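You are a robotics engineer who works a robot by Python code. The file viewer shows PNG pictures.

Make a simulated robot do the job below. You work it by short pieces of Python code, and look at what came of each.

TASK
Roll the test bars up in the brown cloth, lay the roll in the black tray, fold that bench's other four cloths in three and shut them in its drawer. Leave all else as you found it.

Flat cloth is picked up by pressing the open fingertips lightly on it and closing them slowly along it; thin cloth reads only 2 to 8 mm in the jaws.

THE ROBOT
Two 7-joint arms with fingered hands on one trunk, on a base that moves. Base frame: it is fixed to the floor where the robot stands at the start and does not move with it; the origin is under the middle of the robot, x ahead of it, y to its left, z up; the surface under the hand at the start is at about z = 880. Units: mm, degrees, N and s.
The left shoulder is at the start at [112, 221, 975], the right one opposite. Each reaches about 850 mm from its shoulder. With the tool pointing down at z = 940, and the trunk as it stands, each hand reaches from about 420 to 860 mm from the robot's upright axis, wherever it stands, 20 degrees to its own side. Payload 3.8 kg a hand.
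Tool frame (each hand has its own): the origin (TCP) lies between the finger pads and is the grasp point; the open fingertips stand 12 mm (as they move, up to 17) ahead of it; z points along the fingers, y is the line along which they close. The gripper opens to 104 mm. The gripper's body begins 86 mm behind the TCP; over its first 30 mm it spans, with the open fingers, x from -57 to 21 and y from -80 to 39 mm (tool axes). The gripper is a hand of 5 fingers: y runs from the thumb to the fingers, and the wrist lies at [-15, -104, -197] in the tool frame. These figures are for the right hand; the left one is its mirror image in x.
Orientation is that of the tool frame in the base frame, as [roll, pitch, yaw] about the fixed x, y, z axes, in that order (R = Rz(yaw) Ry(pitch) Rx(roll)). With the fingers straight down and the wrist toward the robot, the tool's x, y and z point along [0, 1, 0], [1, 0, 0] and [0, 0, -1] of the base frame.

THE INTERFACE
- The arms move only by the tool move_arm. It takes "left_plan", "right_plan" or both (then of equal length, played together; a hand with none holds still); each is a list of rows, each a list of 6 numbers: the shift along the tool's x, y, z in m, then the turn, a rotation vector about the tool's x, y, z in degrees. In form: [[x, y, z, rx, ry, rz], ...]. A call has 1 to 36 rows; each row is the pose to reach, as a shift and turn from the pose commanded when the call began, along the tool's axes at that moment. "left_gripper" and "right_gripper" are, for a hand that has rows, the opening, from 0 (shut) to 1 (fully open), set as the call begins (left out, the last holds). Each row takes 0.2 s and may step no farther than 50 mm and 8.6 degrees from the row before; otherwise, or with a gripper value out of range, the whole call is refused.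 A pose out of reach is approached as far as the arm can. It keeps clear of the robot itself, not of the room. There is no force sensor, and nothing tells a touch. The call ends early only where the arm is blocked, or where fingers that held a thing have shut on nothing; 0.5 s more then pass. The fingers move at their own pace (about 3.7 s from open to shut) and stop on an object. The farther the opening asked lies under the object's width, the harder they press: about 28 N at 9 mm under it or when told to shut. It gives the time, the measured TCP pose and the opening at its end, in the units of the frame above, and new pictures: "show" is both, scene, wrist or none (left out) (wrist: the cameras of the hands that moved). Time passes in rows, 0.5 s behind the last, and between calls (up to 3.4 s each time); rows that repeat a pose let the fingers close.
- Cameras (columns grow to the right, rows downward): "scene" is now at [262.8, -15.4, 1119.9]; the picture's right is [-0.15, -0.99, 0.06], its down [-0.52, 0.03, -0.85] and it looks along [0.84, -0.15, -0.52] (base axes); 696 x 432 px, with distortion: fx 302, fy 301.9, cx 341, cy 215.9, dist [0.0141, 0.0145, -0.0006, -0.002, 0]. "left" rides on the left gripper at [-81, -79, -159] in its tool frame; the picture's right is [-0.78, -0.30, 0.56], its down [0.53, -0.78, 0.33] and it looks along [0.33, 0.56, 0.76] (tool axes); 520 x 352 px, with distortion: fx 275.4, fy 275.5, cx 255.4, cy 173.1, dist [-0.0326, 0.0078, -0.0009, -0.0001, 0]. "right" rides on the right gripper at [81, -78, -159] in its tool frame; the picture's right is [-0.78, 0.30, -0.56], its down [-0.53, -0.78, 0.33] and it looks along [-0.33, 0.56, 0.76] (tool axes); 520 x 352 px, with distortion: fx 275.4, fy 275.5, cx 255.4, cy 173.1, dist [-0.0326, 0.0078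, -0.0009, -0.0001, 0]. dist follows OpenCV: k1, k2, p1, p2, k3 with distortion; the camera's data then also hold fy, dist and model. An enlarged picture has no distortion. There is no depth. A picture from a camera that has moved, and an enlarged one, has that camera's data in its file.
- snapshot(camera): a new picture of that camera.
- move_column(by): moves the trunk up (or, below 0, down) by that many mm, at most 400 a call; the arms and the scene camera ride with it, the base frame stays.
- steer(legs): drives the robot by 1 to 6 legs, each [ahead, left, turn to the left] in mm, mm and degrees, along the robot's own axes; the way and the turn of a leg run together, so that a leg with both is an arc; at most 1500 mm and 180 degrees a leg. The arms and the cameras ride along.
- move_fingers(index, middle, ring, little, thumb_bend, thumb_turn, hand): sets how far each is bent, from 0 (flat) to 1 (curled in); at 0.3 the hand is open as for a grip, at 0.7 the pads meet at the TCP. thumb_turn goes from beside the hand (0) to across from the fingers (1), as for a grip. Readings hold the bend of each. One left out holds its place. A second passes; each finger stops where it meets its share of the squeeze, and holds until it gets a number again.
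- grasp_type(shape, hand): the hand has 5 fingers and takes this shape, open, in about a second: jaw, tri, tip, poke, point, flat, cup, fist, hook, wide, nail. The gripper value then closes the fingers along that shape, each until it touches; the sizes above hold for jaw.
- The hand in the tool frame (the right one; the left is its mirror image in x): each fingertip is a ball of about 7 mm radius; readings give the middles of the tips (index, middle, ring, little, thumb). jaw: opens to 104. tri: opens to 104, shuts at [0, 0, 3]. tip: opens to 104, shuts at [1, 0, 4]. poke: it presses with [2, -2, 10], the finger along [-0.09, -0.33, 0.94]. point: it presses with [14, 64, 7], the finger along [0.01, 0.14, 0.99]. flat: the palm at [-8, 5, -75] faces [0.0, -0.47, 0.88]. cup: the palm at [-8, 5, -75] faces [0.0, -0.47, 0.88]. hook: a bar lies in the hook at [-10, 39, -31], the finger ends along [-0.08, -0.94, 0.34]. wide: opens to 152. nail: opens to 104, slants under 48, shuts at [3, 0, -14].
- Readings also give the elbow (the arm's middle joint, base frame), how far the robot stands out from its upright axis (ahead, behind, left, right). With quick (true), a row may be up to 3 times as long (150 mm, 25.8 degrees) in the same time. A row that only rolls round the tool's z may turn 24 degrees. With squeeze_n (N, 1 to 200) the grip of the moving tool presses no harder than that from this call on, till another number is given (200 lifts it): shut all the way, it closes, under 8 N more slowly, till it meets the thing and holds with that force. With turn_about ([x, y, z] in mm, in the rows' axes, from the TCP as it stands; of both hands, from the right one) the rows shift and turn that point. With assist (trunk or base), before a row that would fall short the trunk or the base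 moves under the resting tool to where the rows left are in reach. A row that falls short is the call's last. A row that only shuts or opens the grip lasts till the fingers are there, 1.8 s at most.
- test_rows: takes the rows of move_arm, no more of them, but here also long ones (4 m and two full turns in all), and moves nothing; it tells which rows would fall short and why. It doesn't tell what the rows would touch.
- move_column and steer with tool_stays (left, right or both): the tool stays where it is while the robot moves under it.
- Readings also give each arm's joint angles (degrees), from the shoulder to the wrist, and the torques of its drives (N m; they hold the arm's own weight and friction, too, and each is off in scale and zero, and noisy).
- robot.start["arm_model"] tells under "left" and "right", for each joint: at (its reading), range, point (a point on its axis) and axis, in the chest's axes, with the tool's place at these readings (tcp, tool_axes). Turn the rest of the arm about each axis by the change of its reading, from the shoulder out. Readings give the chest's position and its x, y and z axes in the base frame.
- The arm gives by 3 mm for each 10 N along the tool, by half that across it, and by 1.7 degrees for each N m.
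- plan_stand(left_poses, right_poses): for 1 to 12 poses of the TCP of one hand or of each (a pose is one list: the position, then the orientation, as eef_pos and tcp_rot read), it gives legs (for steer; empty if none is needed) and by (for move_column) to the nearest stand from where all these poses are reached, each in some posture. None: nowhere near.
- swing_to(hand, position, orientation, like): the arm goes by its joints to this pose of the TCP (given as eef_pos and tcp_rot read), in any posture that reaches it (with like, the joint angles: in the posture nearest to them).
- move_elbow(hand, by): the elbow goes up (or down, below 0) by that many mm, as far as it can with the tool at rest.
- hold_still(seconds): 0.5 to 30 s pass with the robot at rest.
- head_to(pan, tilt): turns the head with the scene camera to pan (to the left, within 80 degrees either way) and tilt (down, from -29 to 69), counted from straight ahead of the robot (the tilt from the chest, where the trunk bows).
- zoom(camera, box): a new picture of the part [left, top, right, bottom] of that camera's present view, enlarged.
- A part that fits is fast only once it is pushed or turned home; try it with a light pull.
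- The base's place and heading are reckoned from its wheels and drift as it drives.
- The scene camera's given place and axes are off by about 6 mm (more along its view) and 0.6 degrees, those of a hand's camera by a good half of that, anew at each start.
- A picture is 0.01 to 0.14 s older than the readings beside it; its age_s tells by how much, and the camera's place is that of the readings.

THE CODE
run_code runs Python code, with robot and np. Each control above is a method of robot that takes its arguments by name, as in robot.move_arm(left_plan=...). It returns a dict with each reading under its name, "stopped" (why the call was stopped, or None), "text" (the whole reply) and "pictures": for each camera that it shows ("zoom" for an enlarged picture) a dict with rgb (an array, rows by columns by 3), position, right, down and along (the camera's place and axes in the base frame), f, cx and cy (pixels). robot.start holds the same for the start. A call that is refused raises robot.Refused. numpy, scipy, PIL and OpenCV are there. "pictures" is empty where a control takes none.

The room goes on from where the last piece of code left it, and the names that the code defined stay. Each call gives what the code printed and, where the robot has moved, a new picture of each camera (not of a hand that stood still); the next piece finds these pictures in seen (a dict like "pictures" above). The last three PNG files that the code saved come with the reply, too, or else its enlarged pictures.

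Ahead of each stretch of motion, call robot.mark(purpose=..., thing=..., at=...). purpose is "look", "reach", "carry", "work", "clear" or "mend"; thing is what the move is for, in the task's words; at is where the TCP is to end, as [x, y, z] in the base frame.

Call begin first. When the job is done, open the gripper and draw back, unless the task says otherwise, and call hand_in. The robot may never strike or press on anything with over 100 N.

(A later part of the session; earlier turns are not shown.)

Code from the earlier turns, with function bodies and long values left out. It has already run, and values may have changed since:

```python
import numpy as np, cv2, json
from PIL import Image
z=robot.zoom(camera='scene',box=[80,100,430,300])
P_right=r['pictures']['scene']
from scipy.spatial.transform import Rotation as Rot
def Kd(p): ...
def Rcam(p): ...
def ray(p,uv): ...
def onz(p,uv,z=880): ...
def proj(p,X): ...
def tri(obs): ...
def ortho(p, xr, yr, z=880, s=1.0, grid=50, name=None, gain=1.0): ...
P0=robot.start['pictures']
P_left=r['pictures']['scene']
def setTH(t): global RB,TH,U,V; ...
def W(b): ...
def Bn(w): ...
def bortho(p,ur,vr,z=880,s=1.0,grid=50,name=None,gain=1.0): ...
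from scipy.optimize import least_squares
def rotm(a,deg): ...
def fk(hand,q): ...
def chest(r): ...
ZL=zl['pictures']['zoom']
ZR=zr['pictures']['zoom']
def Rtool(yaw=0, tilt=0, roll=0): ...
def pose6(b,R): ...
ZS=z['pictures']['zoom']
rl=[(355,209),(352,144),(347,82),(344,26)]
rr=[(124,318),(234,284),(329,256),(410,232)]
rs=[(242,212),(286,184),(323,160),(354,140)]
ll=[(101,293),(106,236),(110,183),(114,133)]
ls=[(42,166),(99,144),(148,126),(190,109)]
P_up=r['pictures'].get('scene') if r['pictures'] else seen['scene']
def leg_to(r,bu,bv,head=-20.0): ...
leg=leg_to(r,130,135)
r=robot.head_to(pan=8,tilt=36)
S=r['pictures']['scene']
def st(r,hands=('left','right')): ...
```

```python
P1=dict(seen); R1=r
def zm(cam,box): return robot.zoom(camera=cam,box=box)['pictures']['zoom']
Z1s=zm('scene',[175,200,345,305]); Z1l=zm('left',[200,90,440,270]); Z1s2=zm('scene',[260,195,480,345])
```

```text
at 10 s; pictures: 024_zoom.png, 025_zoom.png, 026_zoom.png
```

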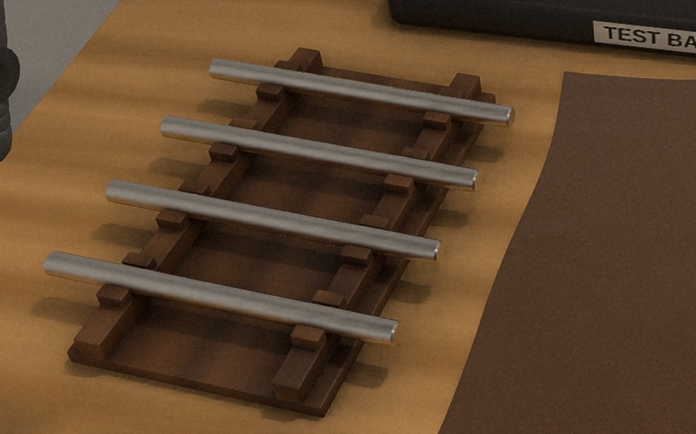

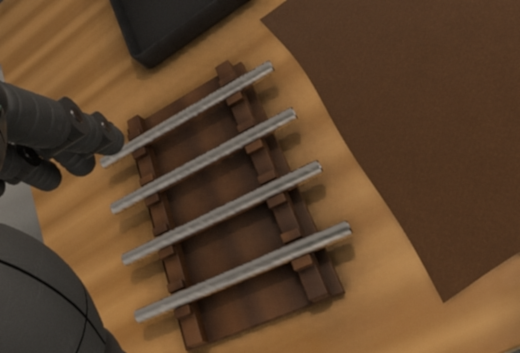

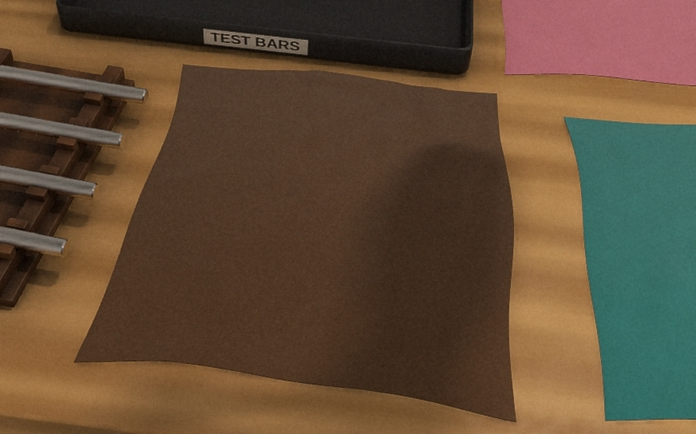

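```python
def refine(p,uv,w=4):
    im=cv2.GaussianBlur(p['rgb'].astype(np.float32),(0,0),0.6)
    x0,y0=int(round(uv[0])),int(round(uv[1]))
    pa=im[max(0,y0-7):y0+8,max(0,x0-7):x0+8].reshape(-1,3); u,s_,vt=np.linalg.svd(pa-pa.mean(0),full_matrices=False)
    g=(im@vt[0]).astype(np.float32)
    c=np.array([[uv]],np.float32); cv2.cornerSubPix(g,c,(w,w),(-1,-1),(3,40,0.01)); return c[0,0].astype(float)
OBS=[] # (pic,cam,basegroup,name,uv)
def add(p,cam,g,d,ref=True):
    for n,uv in d.items():
        OBS.append((p,cam,g,n,refine(p,uv) if ref else np.array(uv,float)))
add(P0['scene'],'scene',0,dict(bNL=(196,240),bNR=(403,278),bFL=(283,164),bFR=(411,182),tNL=(449,283),tFL=(440,190),tFR=(606,213),pNL=(417,176),pNR=(563,196),wFL=(627,215)))
add(P0['right'],'right',0,dict(bNR=(144,324),bFL=(173,85),bFR=(262,195),tNL=(176,344),pNL=(273,190)))
add(P0['left'],'left',0,dict(bNL=(376,107)))
add(P_right,'scene',0,dict(bNR=(150,260),bFR=(169,152),tNL=(206,252),tFL=(204,160),tFR=(342,172),tNR=(399,245),pNL=(176,146),pNR=(314,160),wFL=(355,172),wNL=(415,242)))
add(P_left,'scene',0,dict(bNL=(437,63)))
add(P_up,'scene',0,dict(bNL=(414,254),bNR=(543,331),bFL=(474,205),bFR=(591,250),tNL=(582,351),tFL=(622,268),pNL=(602,245)))
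add(P1['scene'],'scene',1,dict(bNL=(277,319),bNR=(427,340),bFL=(314,217),bFR=(421,227),tNL=(459,340),tFL=(445,236),tFR=(573,249),tNR=(648,368),pNL=(424,221),pNR=(543,231),wFL=(589,248),pFL=(422,168)))
add(P1['right'],'right',1,dict(bFR=(174,198),tFL=(197,225),pNL=(188,186),pFL=(240,93),wFL=(327,295)))
add(P1['left'],'left',1,dict(bNL=(415,243),bFL=(323,99)))
add(Z1s2,'scene',1,dict(bNL=(75,362),bNR=(516,421),bFL=(183,65),bFR=(497,94),tFL=(564,117),tNL=(606,420),pNL=(505,74)))
add(Z1l,'left',1,dict(bNL=(445,302),bFL=(261,19)))
add(ZL,'left',0,dict(bNL=(427,305))); add(ZR,'right',0,dict(bFL=(499,233)))
for i in range(4):
    add(ZL,'left',0,{f'r{i}':rl[i],f'l{i}':ll[i]},False); add(ZR,'right',0,{f'r{i}':rr[i]},False); add(ZS,'scene',0,{f'r{i}':rs[i],f'l{i}':ls[i]},False)
    add(Z1s,'scene',1,{f'r{i}':[(394,331),(437,250),(475,179),(512,116)][i],f'l{i}':[(48,263),(109,190),(164,126),(212,68)][i]},False)
    add(Z1l,'left',1,{f'r{i}':[(350,229),(319,167),(294,114),(271,67)][i],f'l{i}':[(138,317),(124,260),(113,209),(104,163)][i]},False)
names=sorted({o[3] for o in OBS})
CAL={c:np.zeros(6) for c in('scene','left','right')}
def corr(p,c6,drift=None):
    q=dict(p); R=Rcam(p)
    pos=np.array(p['position'])+c6[:3]@R; R=Rot.from_rotvec(np.radians(c6[3:])).as_matrix()@R
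    if drift is not None:
        D=rotm([0,0,1],drift[2]); pos=D@pos+np.r_[drift[:2],0]; R=R@D.T
    q['position']=pos;q['right'],q['down'],q['along']=R; return q
X0=np.array([np.mean([onz(o[0],o[4],909 if n[0] in 'rl' else 881) for o in OBS if o[3]==n],0) for n in names])
pics=list({id(o[0]):o[0] for o in OBS}.keys())
def res(x):
    cal={'scene':x[0:6],'left':x[6:12],'right':x[12:18]}; dr=x[18:21]; z0=x[21]; zb=x[22]; hv=x[23:35].reshape(4,3); X=x[35:].reshape(-1,2); out=[]
    for p,cam,g,n,uv in OBS:
        q=corr(p,cal[cam],dr if g==0 else None)
        if cam!='scene': q['position']=q['position']+hv[(cam=='left')*2+g]
        e=proj(q,np.r_[X[names.index(n)],zb if n[0] in 'rl' else z0])[0]-uv
        out+=list(e/(1.5 if n[0] in 'rl' else (0.9 if 'dist' not in p else 0.5)))
    out+=list(x[0:6]/[3,3,6,.35,.35,.35])+list(x[6:12]/[2,2,3,.25,.25,.25])+list(x[12:18]/[2,2,3,.25,.25,.25])+list(dr/[15,15,1])+list(hv.ravel()/2)
    return np.array(out)
sol=least_squares(res,np.r_[np.zeros(21),881,909,np.zeros(12),X0[:,:2].ravel()],loss='soft_l1')
x=sol.x; print(x[:18].reshape(3,6).round(2),x[18:23].round(2),x[23:35].reshape(4,3).round(1)); rr_=res(x)[:2*len(OBS)]; print(np.sqrt(np.mean(rr_**2)),np.abs(rr_).max())
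print('sd',np.sqrt(np.diag(np.linalg.inv(sol.jac.T@sol.jac)))[:23].round(2))
for n,X in zip(names,x[35:].reshape(-1,2)): print(n,Bn(np.r_[X,0])[:2].round(1))
```

```text
[[ 2.84  5.39  2.06 -0.17  0.39  0.4 ]
 [-1.73 -0.52 -2.46  0.1  -0.05  0.58]
 [ 0.98  1.06  1.17  0.46 -0.17  0.2 ]] [ 5.1300e+00 -5.4000e-01  6.8000e-01  8.8040e+02  9.0509e+02] [[-0.  -0.6  0.4]
 [-0.4 -0.7 -0.6]
 [ 0.5  0.3  0.8]
 [-0.1  0.2  0.9]]
1.170076431441532 9.787833606204174
sd [1.24 2.42 0.85 0.11 0.11 0.07 2.17 1.73 2.14 0.19 0.2  0.19 1.87 1.96
 2.02 0.24 0.2  0.14 0.7  0.92 0.07 2.51 2.46]
bFL [804.3 309.9]
bFR [806.1  50. ]
bNL [520.6 311.4]
bNR [523.5  50.3]
l0 [599.  513.8]
l1 [649.2 509.6]
l2 [698.9 504.8]
l3 [748.6 500.3]
pFL [1082.9   39.1]
pNL [833.1  41.7]
pNR [ 846.1 -228.1]
r0 [584.1 335.1]
r1 [633.6 330.9]
r2 [683.7 326.5]
r3 [733.7 321.7]
tFL [786.2  -2.1]
tFR [ 786.6 -269.5]
tNL [5.324e+02 5.000e-01]
tNR [ 535.1 -267.6]
wFL [ 793.2 -302.4]
wNL [ 539.7 -299.2]
at 10 s; pictures: none, as the robot has not moved
```

```python
CAL={'scene':x[0:6].copy(),'left':x[6:12].copy(),'right':x[12:18].copy()}
def C(p,cam): return corr(p,CAL[cam])
def zm(cam,box): return C(robot.zoom(camera=cam,box=box)['pictures']['zoom'],cam)
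def meas(r,h): return Bn(r[h+'_eef_pos']), RB.T@Rot.from_euler('xyz',r[h+'_tcp_rot'],degrees=True).as_matrix()
CMD={}
def sync(r,hands=('left','right')):
    for h in hands: CMD[h]=meas(r,h)
sync(r); LAST=r
def rows_of(h,poses):
    p0,R0=CMD[h]
    return [list(map(float,np.r_[R0.T@(np.array(p)-p0)/1000,Rot.from_matrix(R0.T@R).as_rotvec(degrees=True)])) for p,R in poses]
def path(wps,v=40,w=7,blend=35,acc=14,vend=5,start=None):
    # wps: {hand:[(pos,R),...]} equal counts -> {hand:[poses]} smooth rows
    hs=list(wps); n=len(wps[hs[0]]); S0=start or CMD
    pts=np.array([np.concatenate([np.r_[(S0[h][0] if i<0 else wps[h][i][0]),Rot.from_matrix((S0[h][1] if i<0 else wps[h][i][1])@S0[h][1].T).as_rotvec(degrees=True)] for h in hs]) for i in range(-1,n)],float)
    def d(a,b):
        e=(a-b).reshape(-1,2,3); return max(np.linalg.norm(e[:,0],axis=1).max(),np.linalg.norm(e[:,1],axis=1).max()*v/w)
    dense=[pts[0]]
    for i in range(1,len(pts)-1):
        l0=d(pts[i],pts[i-1]); l1=d(pts[i+1],pts[i]); bl=blend[i-1] if hasattr(blend,'__len__') else blend
        a=pts[i]+(pts[i-1]-pts[i])*min(0.5,bl/max(l0,1e-6)); b=pts[i]+(pts[i+1]-pts[i])*min(0.5,bl/max(l1,1e-6))
        for t in np.linspace(0,1,12): dense.append((1-t)**2*a+2*t*(1-t)*pts[i]+t*t*b)
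    dense.append(pts[-1]); dense=np.array(dense)
    s=np.r_[0,np.cumsum([d(dense[i+1],dense[i])+1e-9 for i in range(len(dense)-1)])]; L=s[-1]
    N=1
    while True:
        stp=np.minimum(np.minimum(v,acc*(np.arange(N)+1)),vend+acc*(N-1-np.arange(N)))
        if stp.sum()>=L: break
        N+=1
    ss=np.cumsum(stp)/stp.sum()*L
    Q=np.array([np.interp(ss,s,dense[:,k]) for k in range(dense.shape[1])]).T
    return {h:[(q[6*j:6*j+3],Rot.from_rotvec(q[6*j+3:6*j+6],degrees=True).as_matrix()@S0[h][1]) for q in Q] for j,h in enumerate(hs)}
def play(P,lg=None,rg=None,show=None,quiet=False,**kw):
    global LAST
    n=len(next(iter(P.values()))); i=0
    while i<n:
        j=min(n,i+36); a={h+'_plan':rows_of(h,P[h][i:j]) for h in P}
        if i==0:
            if lg is not None: a['left_gripper']=float(lg)
            if rg is not None: a['right_gripper']=float(rg)
        if show and j==n: a['show']=show
        r=robot.move_arm(**a,**kw); LAST=r
        if r['stopped']:
            print('STOPPED',r['stopped']); sync(r,list(P)); st(r,list(P)); raise RuntimeError('stopped')
        for h in P: CMD[h]=(np.array(P[h][j-1][0],float),P[h][j-1][1])
        i=j
    if not quiet:
        for h in P:
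            p,R=meas(r,h); print(h,'t',r['t'],'at',p.round(1),'err',(p-CMD[h][0]).round(1),'rot err',Rot.from_matrix(R@CMD[h][1].T).as_rotvec(degrees=True).round(1),'open',r[h+'_opening'],'q',np.round(r[h+'_joint angles']).astype(int).tolist())
    return r
def go(L=None,R=None,lg=None,rg=None,show=None,v=40,w=7,blend=35,acc=14,vend=5,quiet=False,**kw):
    wps={}
    if L is not None: wps['left']=L
    if R is not None: wps['right']=R
    return play(path(wps,v,w,blend,acc,vend),lg,rg,show,quiet,**kw)
def test(L=None,R=None):
    a={}
    if L is not None: a['left_plan']=rows_of('left',L)
    if R is not None: a['right_plan']=rows_of('right',R)
    print(robot.test_rows(**a)['text'])
def mark(purpose,thing,b): robot.mark(purpose=purpose,thing=thing,at=[float(round(t,1)) for t in W(b)])
def tips(r,h):
    p,R=meas(r,h); return p+np.array(r[h+'_fingertips'])@R.T
XY=dict(zip(names,[Bn(np.r_[X,0])[:2] for X in x[35:].reshape(-1,2)]))
BARS=[(XY[f'r{i}']+XY[f'l{i}'])/2 for i in range(4)]; print(BARS)
Rb=Rtool(yaw=-4.8)
test(L=[(np.r_[BARS[0],950],Rb),(np.r_[BARS[0],905],Rb),(np.r_[BARS[3],905],Rb),([640,180,892],Rtool()),([570,180,892],Rtool())])
mark('reach','test bar 1',np.r_[BARS[0],906])
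r=go(L=[(np.r_[BARS[0]+[0,-2],1000],Rb),(np.r_[BARS[0]+[0,-2],945],Rb)],lg=0.34,v=22)
print(r['left_fingertips'])
```

```text
[array([591.55653873, 424.42645285]), array([641.39309495, 420.25754817]), array([691.29479701, 415.64777165]), array([741.1739254 , 411.00561161])]
every row is in reach
left fingertips at the last pose, as now bent (base frame): [[649.0, -52.0, 889.0], [656.0, -36.0, 888.0], [663.0, -20.0, 892.0], [665.0, -5.0, 911.0], [542.0, -6.0, 890.0]]
left t 12.6 at [591.8 422.4 945.1] err [ 0.3 -0.   0.1] rot err [ 0.2 -0.   0.2] open 34.7 q [111, 79, -122, 123, 54, -49, 54]
[[-6.7, 25.3, 4.1], [10.6, 23.7, 4.7], [27.7, 24.9, 0.5], [42.7, 27.6, -12.8], [-0.2, -25.1, 3.1]]
at 13 s; pictures: scene, left
```

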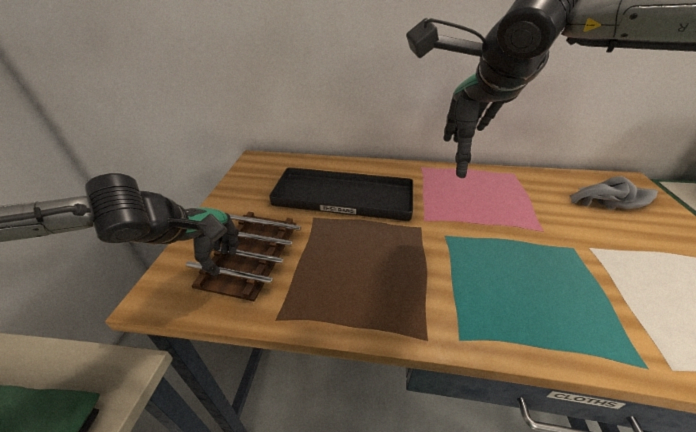

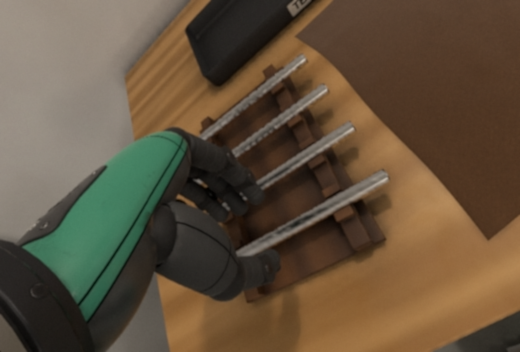

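```python
def overlay(p,pts=(),lines=(),balls=(),name='ov.png',k=2):
    im=cv2.resize(p['rgb'],None,fx=k,fy=k,interpolation=cv2.INTER_CUBIC)
    f=lambda X:(proj(p,W(X))+0.5)*k-0.5
    for X in pts:
        for q in f(X): cv2.circle(im,tuple(np.round(q).astype(int)),3,(255,0,0),-1)
    for a,b in lines:
        q=f(np.linspace(a,b,12)); cv2.polylines(im,[np.round(q).astype(np.int32)],False,(255,255,0),1)
    for X in balls:
        q=f(X)[0]; d=np.linalg.norm(W(X)-p['position']); cv2.circle(im,tuple(np.round(q).astype(int)),int(round(7*p['f']/d*k)),(0,255,255),1)
    Image.fromarray(im).save(name)
Za=zm('left',[190,40,420,310])
BL=[(np.r_[XY[f'r{i}'],905],np.r_[XY[f'l{i}'],905]) for i in range(4)]
overlay(Za,lines=BL,balls=tips(r,'left'),pts=[np.r_[XY['bFL'],880.4],np.r_[XY['bNL'],880.4]])
Zb=zm('scene',[170,200,310,305])
overlay(Zb,lines=BL,balls=tips(r,'left'),name='ov2.png',k=1)
```

```text
at 13 s; pictures: ov.png, ov2.png
```

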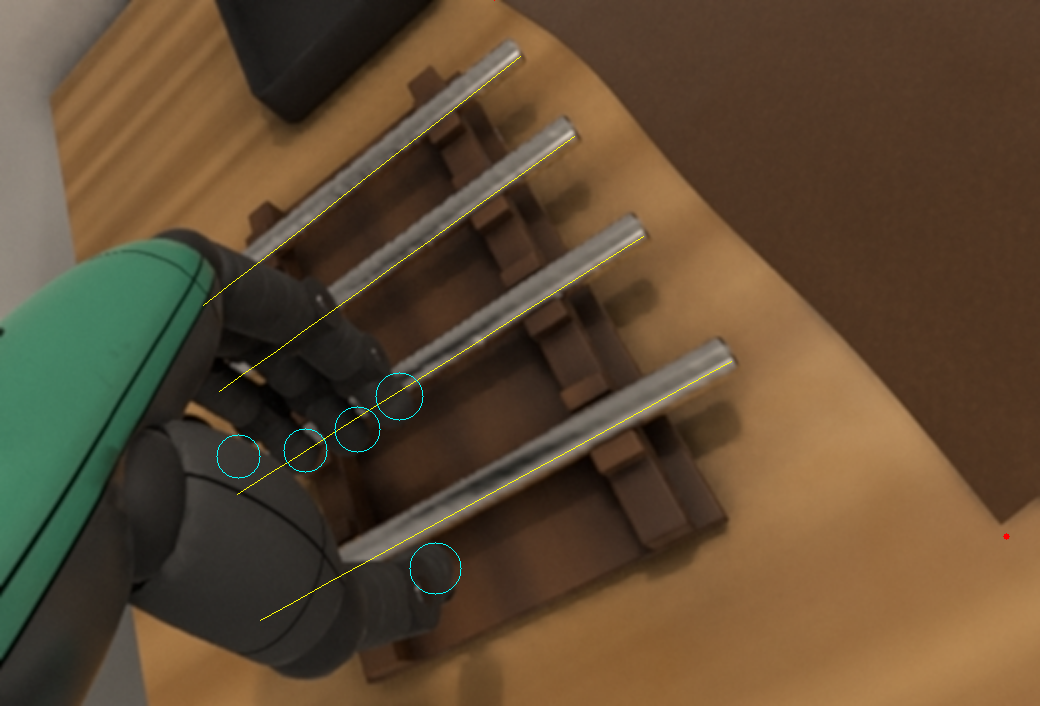

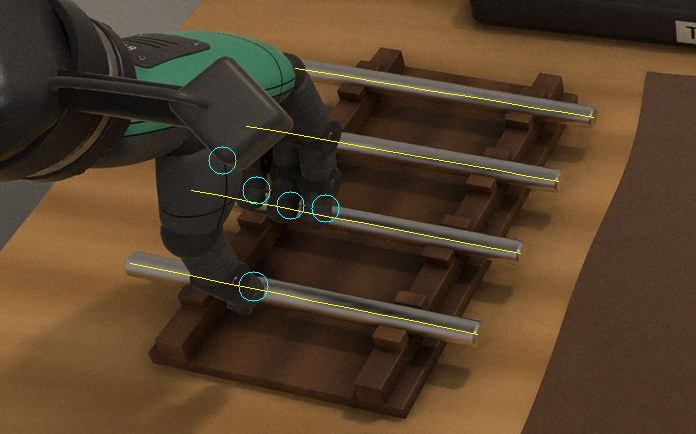

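```python
Za=zm('left',[195,160,305,305]); overlay(Za,balls=tips(r,'left'),k=2,name='ov.png')
Zb=zm('scene',[185,225,255,280]); overlay(Zb,balls=tips(r,'left'),name='ov2.png',k=1)
Zc=zm('scene',[420,80,520,185]); overlay(Zc,balls=tips(r,'right'),name='ov3.png',k=1)
```

```text
at 13 s; pictures: ov.png, ov2.png, ov3.png
```

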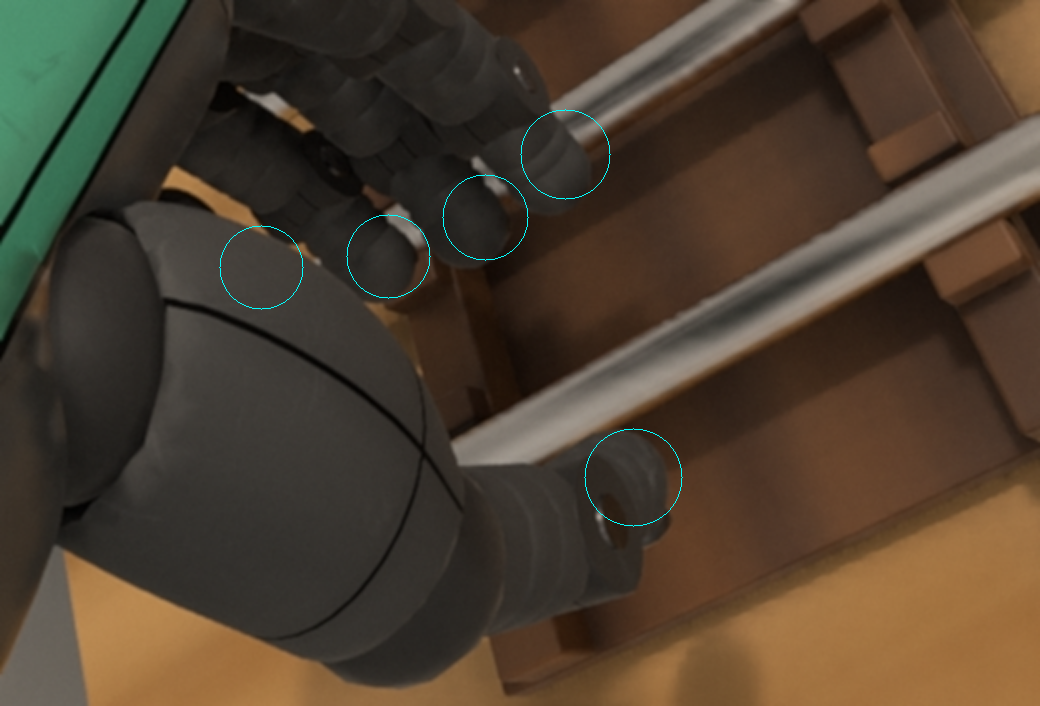

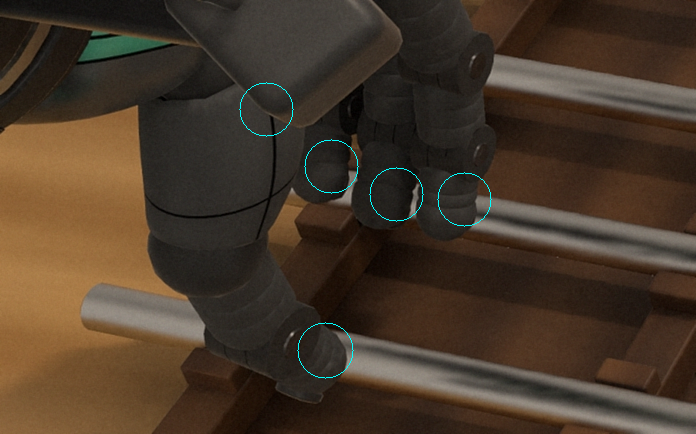

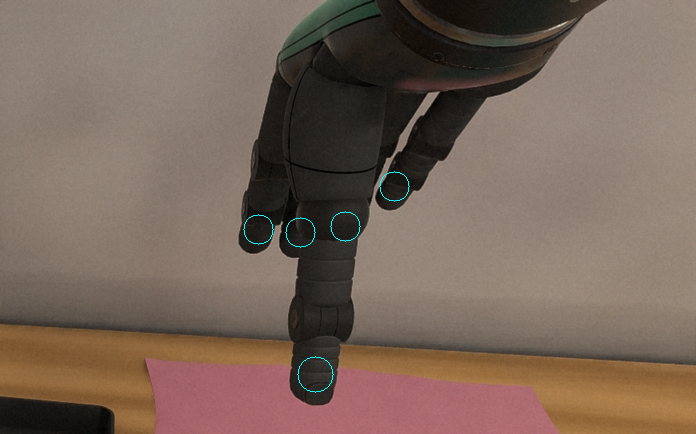

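```python
g=np.r_[BARS[0]+[2.5,-2],911]
r=go(L=[(g,Rb)],v=15,acc=8,vend=3)
r=play({'left':[CMD['left']]},lg=0.0,squeeze_n=16)
print(r['left_fingertips'])
mark('carry','test bar 1',[645,181,896])
r=go(L=[(g+[0,0,32],Rb)],v=15,acc=7)
print(r['left_fingertips'])
```

```text
left t 13.8 at [593.9 422.9 910.7] err [-0.2  0.5 -0.3] rot err [0.2 0.1 0.3] open 34.7 q [106, 77, -124, 121, 48, -45, 58]
left t 15.7 at [594.4 422.5 911.7] err [0.4 0.1 0.7] rot err [ 0.2 -0.   0.1] open 6.8 q [106, 77, -124, 121, 48, -45, 58]
[[-6.4, 8.8, 4.6], [11.1, 10.4, 3.5], [27.7, 8.9, 0.3], [42.3, 5.1, -11.7], [0.4, -11.5, 2.2]]
left t 16.9 at [594.  422.6 943.3] err [-0.1  0.2  0.3] rot err [0.2 0.1 0.3] open 6.2 q [109, 79, -121, 123, 53, -49, 54]
[[-6.7, 8.9, 5.3], [11.1, 9.0, 2.7], [27.6, 7.2, 0.0], [42.3, 5.1, -11.7], [-1.2, -11.7, 2.4]]
at 17 s; pictures: scene, left
```

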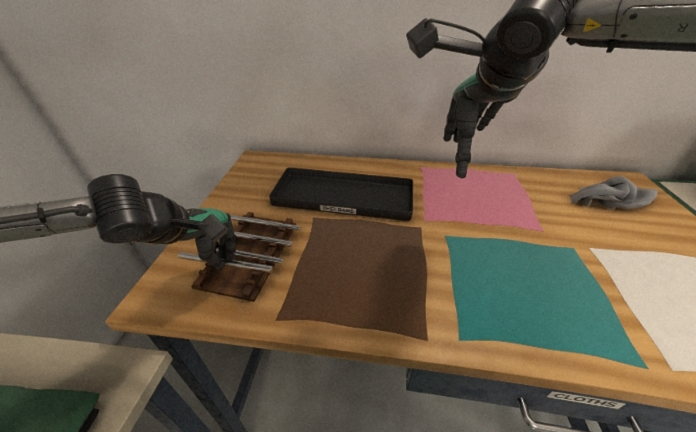

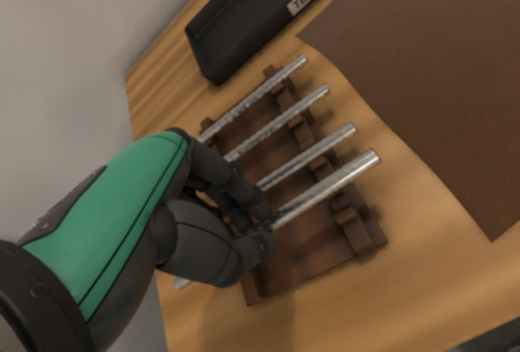

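```python
Za=zm('left',[160,120,400,310]); Zb=zm('scene',[165,225,295,305])
p,R=meas(r,'left')
ln=[(p+R@[-88,-1,5],p+R@[92,-1,5])]
overlay(Za,lines=ln,balls=tips(r,'left'),k=2,name='ov.png');overlay(Zb,lines=ln,balls=tips(r,'left'),name='ov2.png',k=1)
```

```text
at 17 s; pictures: ov.png, ov2.png
```

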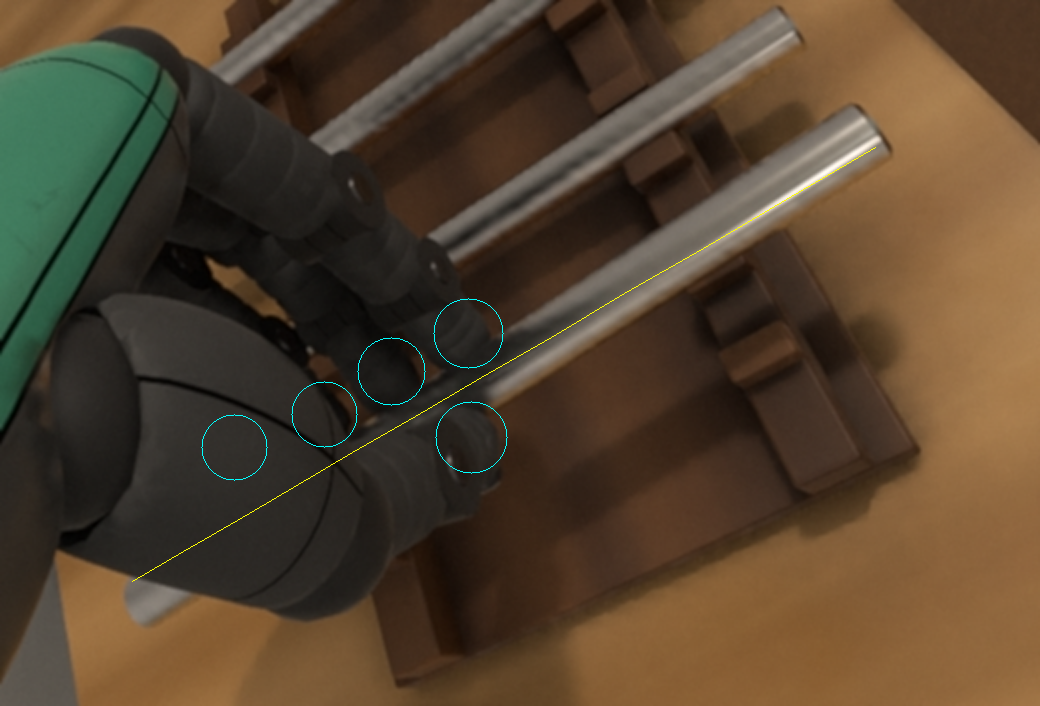

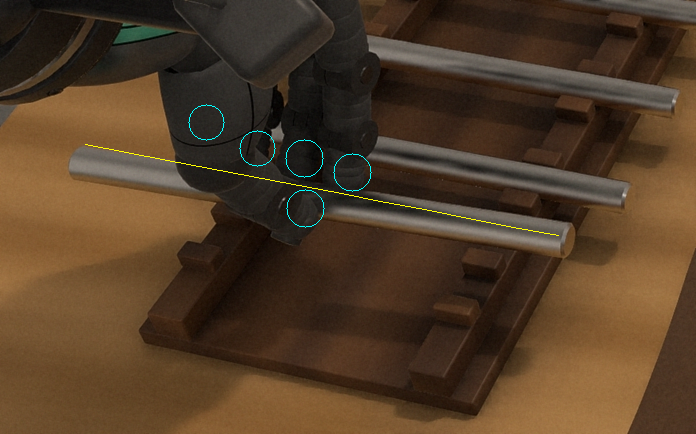

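```python
a,e=tri([(Za,(870/2,128/2)),(Zb,(567,240))]); b,f=tri([(Za,(138/2,605/2)),(Zb,(74,162))])
print(Bn(a),e,Bn(b),f); print((Bn(a)-p)@R,(Bn(b)-p)@R)
```

```text
[590.96133436 333.82539136 931.78995567] [1.3, 1.3] [597.06673147 519.493419   932.44654267] [0.6, 0.6]
[-88.81445388   3.98820528  11.19314859] [96.76140646 -4.49256652 11.19914391]
at 17 s; pictures: none, as the robot has not moved
```

```python
Rp=Rtool(yaw=-2.3)
r=go(L=[(np.r_[662,177,945],Rp),(np.r_[662,177,899],Rp)],v=40,acc=14,vend=3)
T0=np.array(r['left_joint torques']); print(T0)
Za=zm('left',[160,120,400,310]); Zb=zm('scene',[290,230,420,310])
```

```text
left t 19.4 at [661.7 176.7 898.9] err [-0.3 -0.3 -0.1] rot err [-0.1  0.   0. ] open 5.3 q [97, 28, -114, 100, 48, -59, 88]
[ 2.030e+01  7.200e-01  1.074e+01 -2.900e-01 -1.120e+00  1.000e-02
 -3.000e-02]
at 19 s; pictures: scene, left, 042_zoom.png, 043_zoom.png
```

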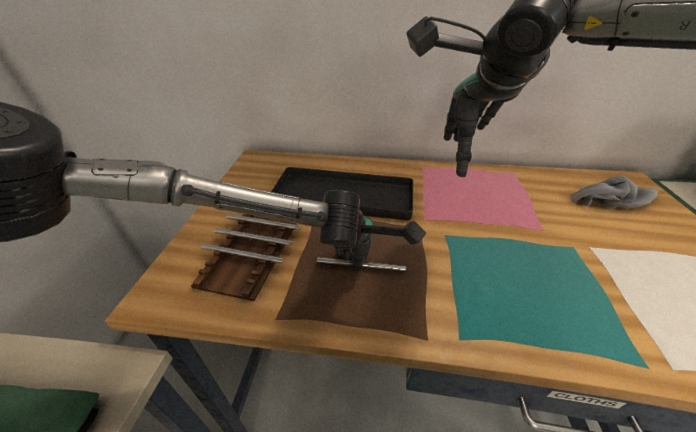

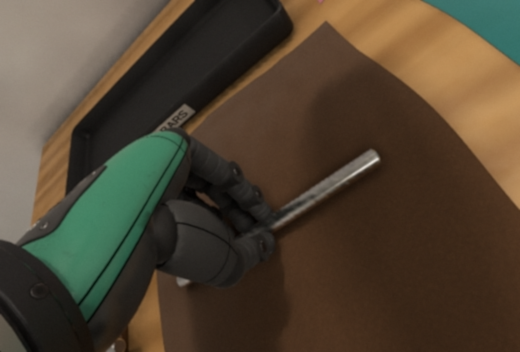

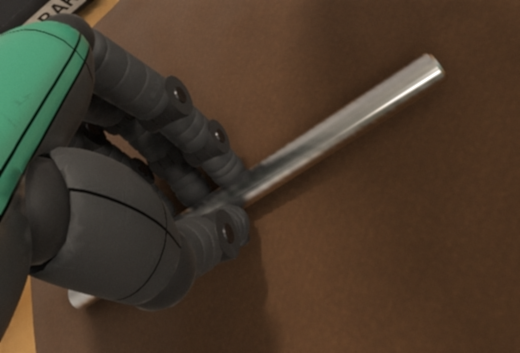

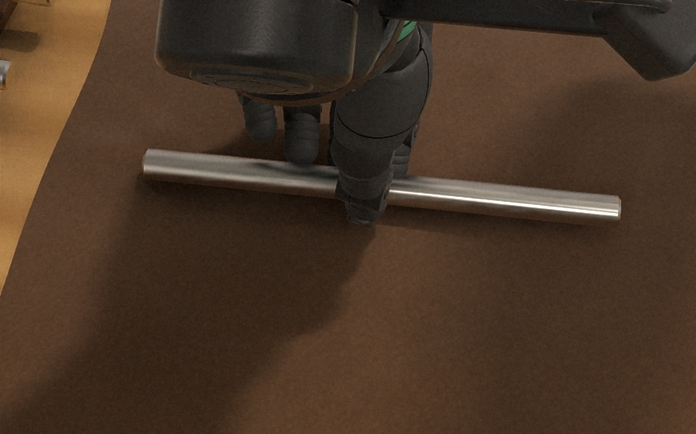

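```python
def jac(r,h):
    q=np.array(r[h+'_joint angles']); cp,cR=chest(r); p0,_,_=fk(h,q); J=[]
    for i in range(7):
        d=q.copy(); d[i]+=0.1; J.append(RB.T@cR@(fk(h,d)[0]-p0)/np.radians(0.1)/1000)
    return np.array(J)
SIG=np.array([.5,.4,.4,.25,.08,.08,.05])
def force(r,r0,h):
    J=jac(r,h); dt=np.array(r[h+'_joint torques'])-np.array(r0[h+'_joint torques'])
    F=-np.linalg.lstsq(J/SIG[:,None],dt/SIG,rcond=None)[0]; return F.round(1)
r0=r
r=go(L=[(np.r_[662,177,896],Rp)],v=3,acc=2,vend=1); print(force(r,r0,'left'),r['left_joint torques'],r['left_fingertips'])
Zb=zm('scene',[290,230,420,310]); Za=zm('left',[160,120,400,310])
```

```text
left t 20.3 at [661.9 177.  896. ] err [-0.1 -0.   0. ] rot err [-0.1  0.   0. ] open 5.3 q [97, 28, -114, 100, 48, -59, 88]
[-0.4  0.4  1.2] [19.61, 0.05, 10.61, -0.31, -1.08, 0.03, 0.0] [[-6.8, 9.0, 5.0], [11.0, 9.6, 3.6], [27.6, 7.2, 0.0], [42.3, 5.1, -11.7], [0.0, -11.7, 2.0]]
at 20 s; pictures: scene, 046_zoom.png, 047_zoom.png
```

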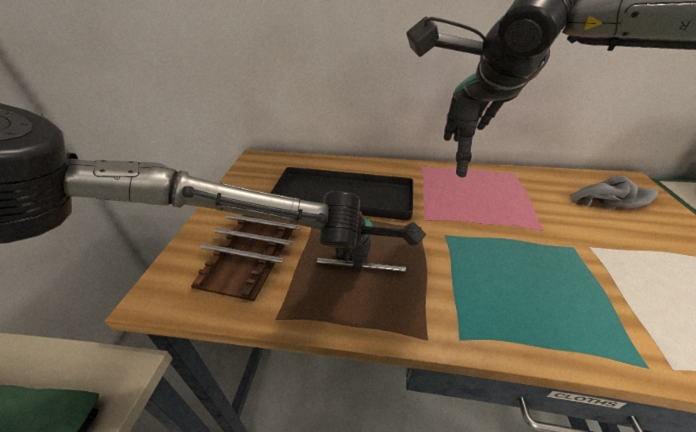

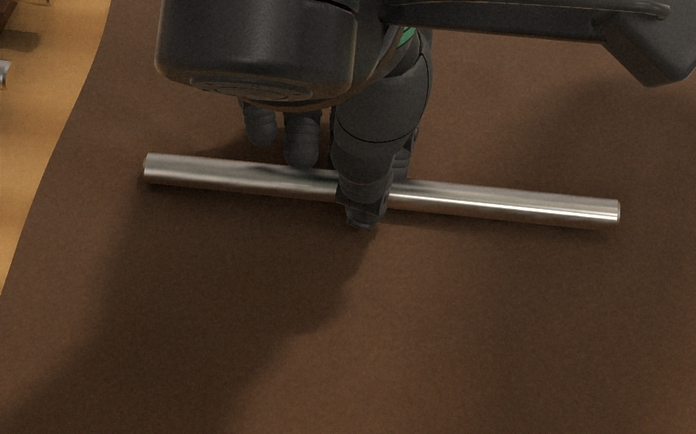

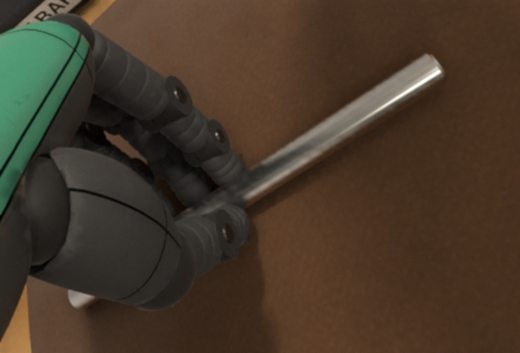

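```python
r=go(L=[(np.r_[662,177,893],Rp)],v=3,acc=2,vend=1); print(force(r,r0,'left'),r['left_joint torques'],r['left_fingertips'])
Zb=zm('scene',[290,230,420,310]); Za=zm('left',[160,120,400,310])
```

```text
left t 21.1 at [662.5 176.7 894.4] err [ 0.5 -0.3  1.4] rot err [-0.1 -0.1  0. ] open 5.0 q [96, 28, -114, 99, 47, -59, 88]
[1.1 1.  5.4] [17.06, -0.84, 9.09, 0.36, -0.43, 0.08, -0.02] [[-6.8, 8.1, 3.7], [11.0, 9.6, 3.6], [27.6, 7.2, 0.0], [42.4, 4.6, -11.5], [-1.1, -13.1, 1.6]]
at 21 s; pictures: scene, 050_zoom.png, 051_zoom.png
```

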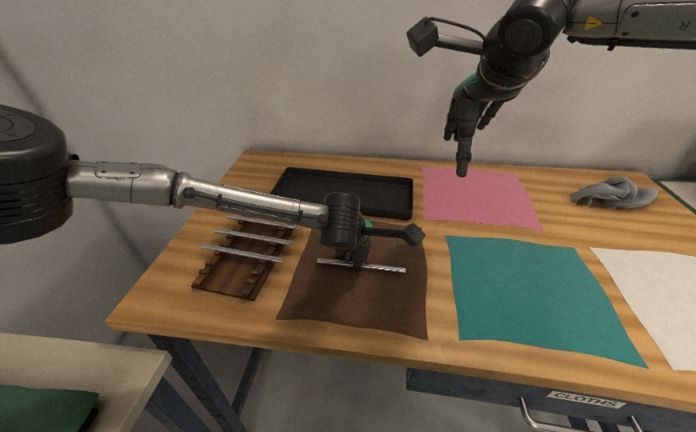

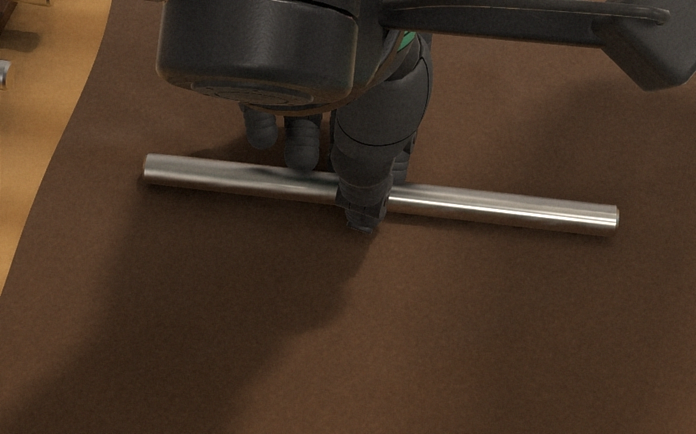

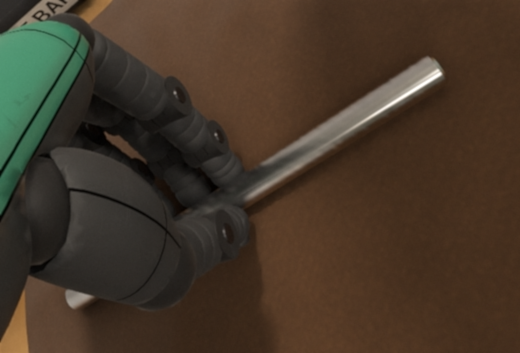

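```python
def hold(h,n,dz=0):
    p,R=CMD[h]; return [(p+[0,0,dz*(i+1)/n],R) for i in range(n)]
def put_release(gopen=0.2):
    p,R=CMD['left']; mark('clear','test bar',p+[0,0,30])
    return play({'left':[(np.r_[p[:2],zz],R) for zz in (895,895.5,896.5,899,905,915)]},lg=gopen,quiet=True)
def get_bar(i):
    g=np.r_[BARS[i]+[2.0,-2],908.5]; p,R=CMD['left']
    mark('reach',f'test bar {i+1}',g)
    go(L=[(np.r_[p[:2],955],R),(g+[0,0,48],Rb),(g,Rb)],lg=0.31,v=40,acc=12,vend=3,blend=25)
    r=play({'left':[CMD['left']]},lg=0.0,squeeze_n=12)
    return r
put_release()
r=get_bar(1)
mark('carry','test bar 2',[629,177,895])
g=CMD['left'][0]
r=go(L=[(g+[0,0,42],Rb),(np.r_[627,177,948],Rp),(np.r_[627,177,915],Rp)],v=40,acc=10,vend=4,blend=25)
Zb=zm('scene',[290,230,420,310]); Za=zm('left',[160,80,420,310])
```

```text
left t 25.4 at [643.2 418.1 908.7] err [-0.2 -0.2  0.2] rot err [0.1 0.1 0.2] open 30.7 q [105, 68, -122, 110, 53, -42, 56]
left t 27.9 at [643.3 417.7 908.6] err [-0.1 -0.5  0.1] rot err [0.1 0.1 0.2] open 4.7 q [105, 68, -122, 110, 54, -42, 56]
left t 30.9 at [626.8 175.8 916.2] err [-0.2 -1.2  1.2] rot err [ 0.1 -0.  -0.1] open 5.6 q [99, 31, -113, 108, 47, -64, 91]
at 31 s; pictures: scene, left, 057_zoom.png, 058_zoom.png
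```

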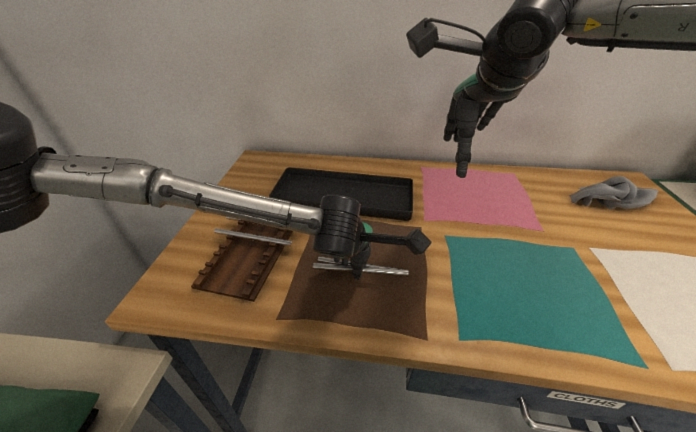

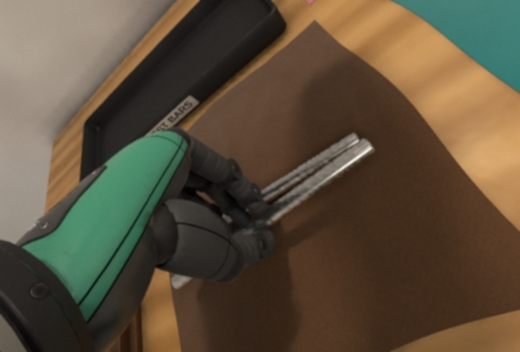

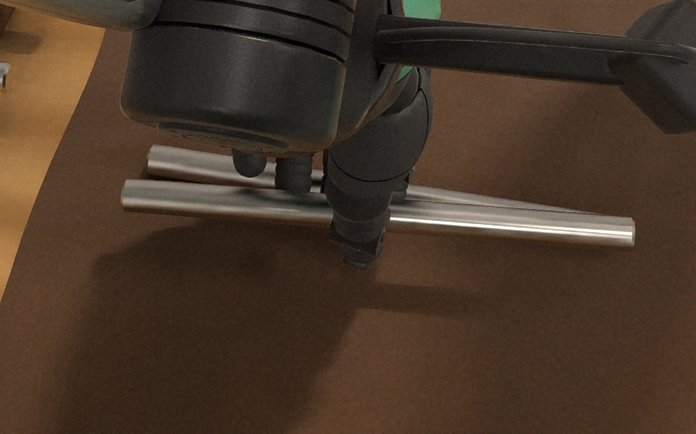

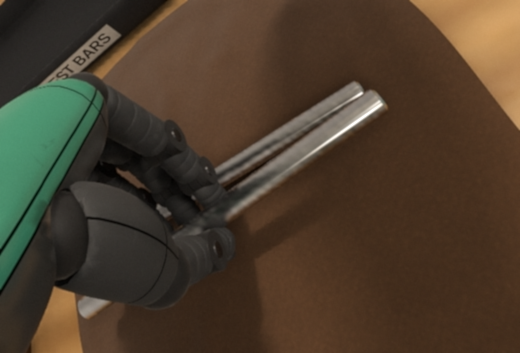

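```python
a,e=tri([(Za,(378,102)),(Zb,(633,232))]); b,f=tri([(Za,(85,308)),(Zb,(123,195))])
print(Bn(a),e,Bn(b),f)
print('bar1',Bn(onz(Zb,(150,160),886.5)),Bn(onz(Za,(357,90),886.5)))
print(r['left_fingertips'])
```

```text
[627.29644268  86.95795739 921.59712105] [0.5, 0.5] [624.56621474 265.67468423 913.07156278] [0.6, 0.6]
bar1 [664.88990492 266.14493933 886.5       ] [658.0703829   89.50040539 886.5       ]
[[-6.3, 9.6, 3.9], [10.9, 9.6, 4.2], [27.6, 8.3, 0.1], [42.9, 7.4, -11.4], [-1.0, -11.3, 2.1]]
at 31 s; pictures: none, as the robot has not moved
```

```python
r0=r
Rp2=Rtool(yaw=-3.3)
r=go(L=[(np.r_[631,177,894.5],Rp2)],v=8,acc=5,vend=2); print(force(r,r0,'left'))
Zb=zm('scene',[290,230,420,310]); Za=zm('left',[160,80,420,310])
```

```text
left t 32.0 at [631.4 176.2 895.9] err [ 0.4 -0.8  1.4] rot err [ 0.1  0.1 -0.1] open 6.2 q [96, 30, -114, 106, 45, -62, 91]
[-0.5  0.3  0.5]
at 32 s; pictures: scene, left, 061_zoom.png, 062_zoom.png
```

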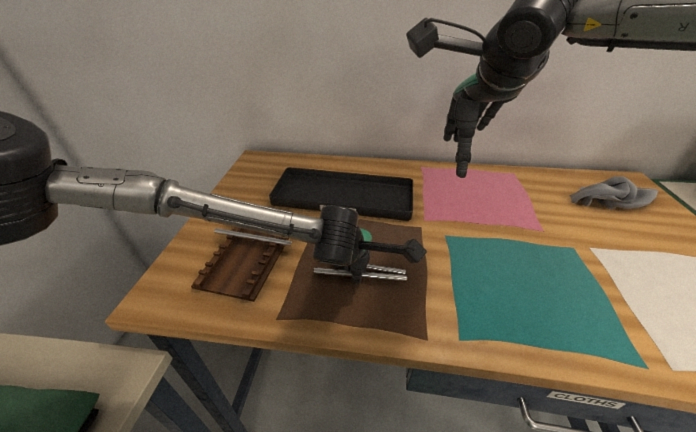

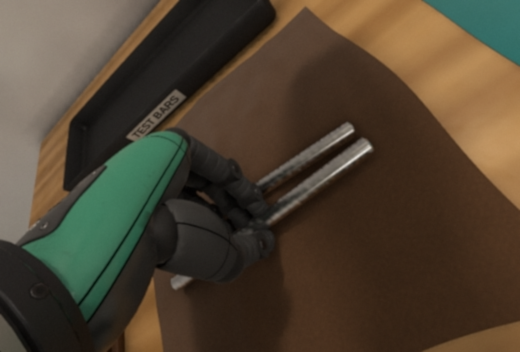

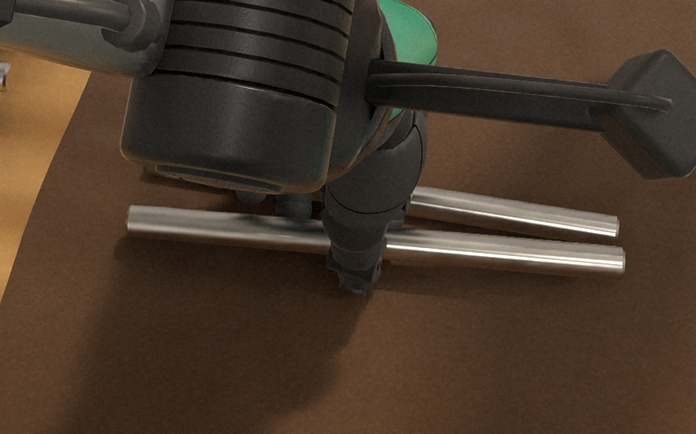

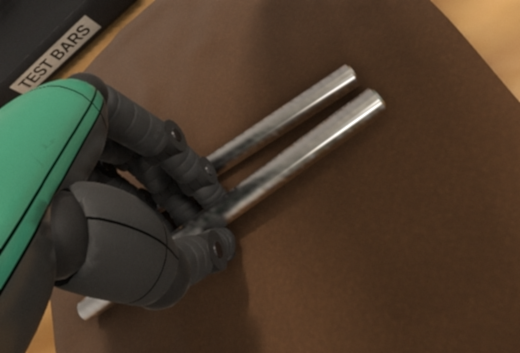

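```python
sync(r,['left'])
put_release(0.17)
def get_bar(i,zg=910.5):
    g=np.r_[BARS[i]+[2.0,-2],zg]; p,R=CMD['left']
    mark('reach',f'test bar {i+1}',g)
    r=go(L=[(np.r_[p[:2],955],R),(g+[0,0,48],Rb),(g,Rb)],lg=0.31,v=40,acc=12,vend=3,blend=25); sync(r,['left'])
    r=play({'left':[CMD['left']]},lg=0.0,squeeze_n=12)
    return r
r=get_bar(2)
Zb=zm('scene',[290,230,420,310])
mark('carry','test bar 3',[600,177,895])
g=CMD['left'][0]
r=go(L=[(g+[0,0,42],Rb),(np.r_[598,177,948],Rp2),(np.r_[598,177,915],Rp2)],v=40,acc=10,vend=4,blend=25)
Zb2=zm('scene',[290,230,420,310]); Za=zm('left',[160,80,420,310])
```

```text
left t 37.3 at [692.9 414.  909.1] err [-0.4  0.4 -1.4] rot err [-0.2  0.   0.4] open 30.4 q [103, 59, -120, 99, 60, -39, 52]
left t 39.8 at [692.7 414.1 909.4] err [-0.2  0.   0.3] rot err [-0.  -0.  -0.1] open 5.3 q [103, 59, -120, 99, 60, -39, 52]
left t 42.8 at [595.9 177.6 915. ] err [-2.1  0.6  0. ] rot err [ 0.2 -0.1 -0.1] open 5.9 q [99, 33, -114, 115, 45, -67, 94]
at 43 s; pictures: scene, left, 067_zoom.png, 069_zoom.png, 070_zoom.png
```

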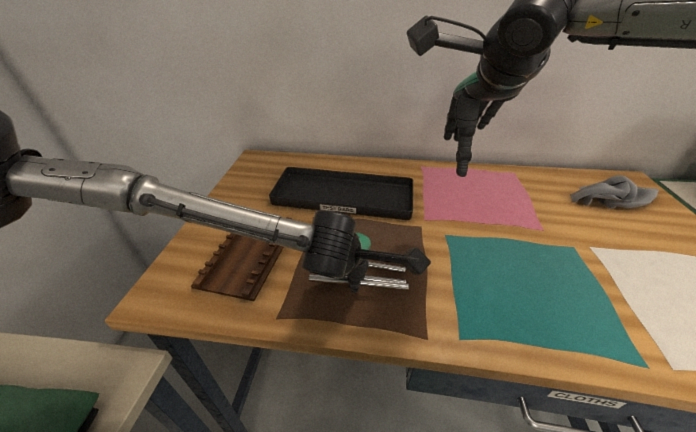

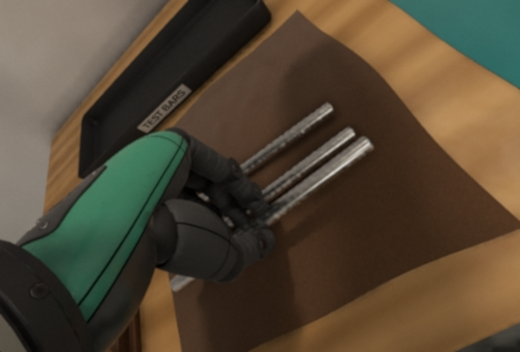

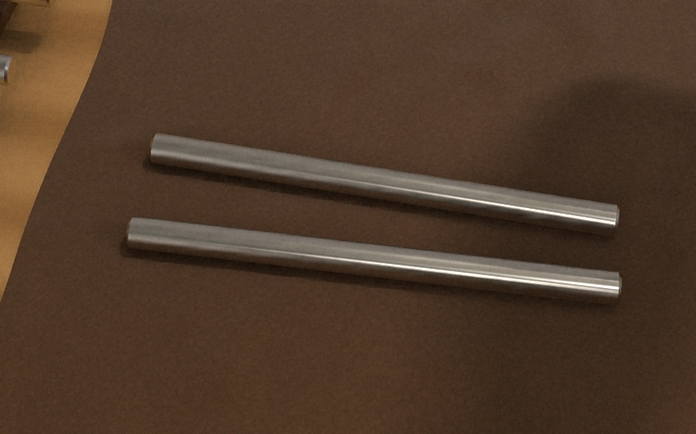

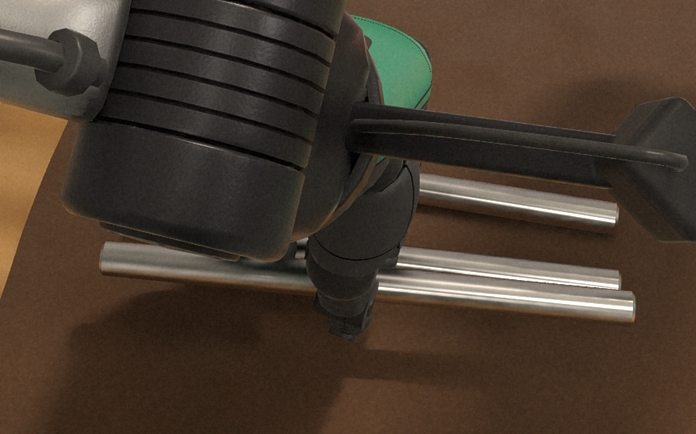

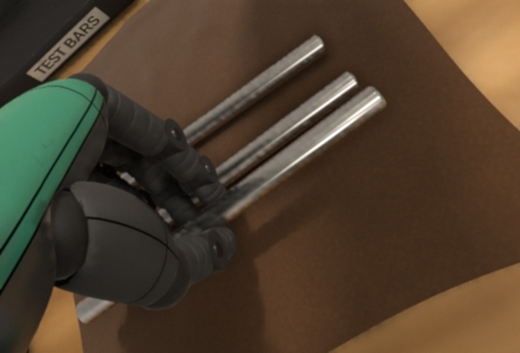

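```python
def soft(r,hands=('left','right'),k=0.4):
    for h in hands:
        p,R=meas(r,h); p0,R0=CMD[h]
        CMD[h]=(p0+k*(p-p0),Rot.from_rotvec(k*Rot.from_matrix(R@R0.T).as_rotvec()).as_matrix()@R0)
print(Bn(onz(Zb,[(153,149),(617,217),(130,233),(620,285)],886.5)).round(1))
a=bortho(C(P1['scene'],'scene'),(480,1150),(-620,100),s=0.8,grid=100); b=bortho(C(seen['scene'],'scene'),(480,1150),(-620,100),s=0.8,grid=100)
Image.fromarray(np.hstack([a,b])).save('o1.png')
Zg=zm('scene',[560,160,670,225]); Image.fromarray(Zg['rgb']).save('g.png')
```

```text
[[670.1 266.2 886.5]
 [663.   87.7 886.5]
 [627.9 265.6 886.5]
 [631.5  86.7 886.5]]
at 43 s; pictures: o1.png, g.png
```

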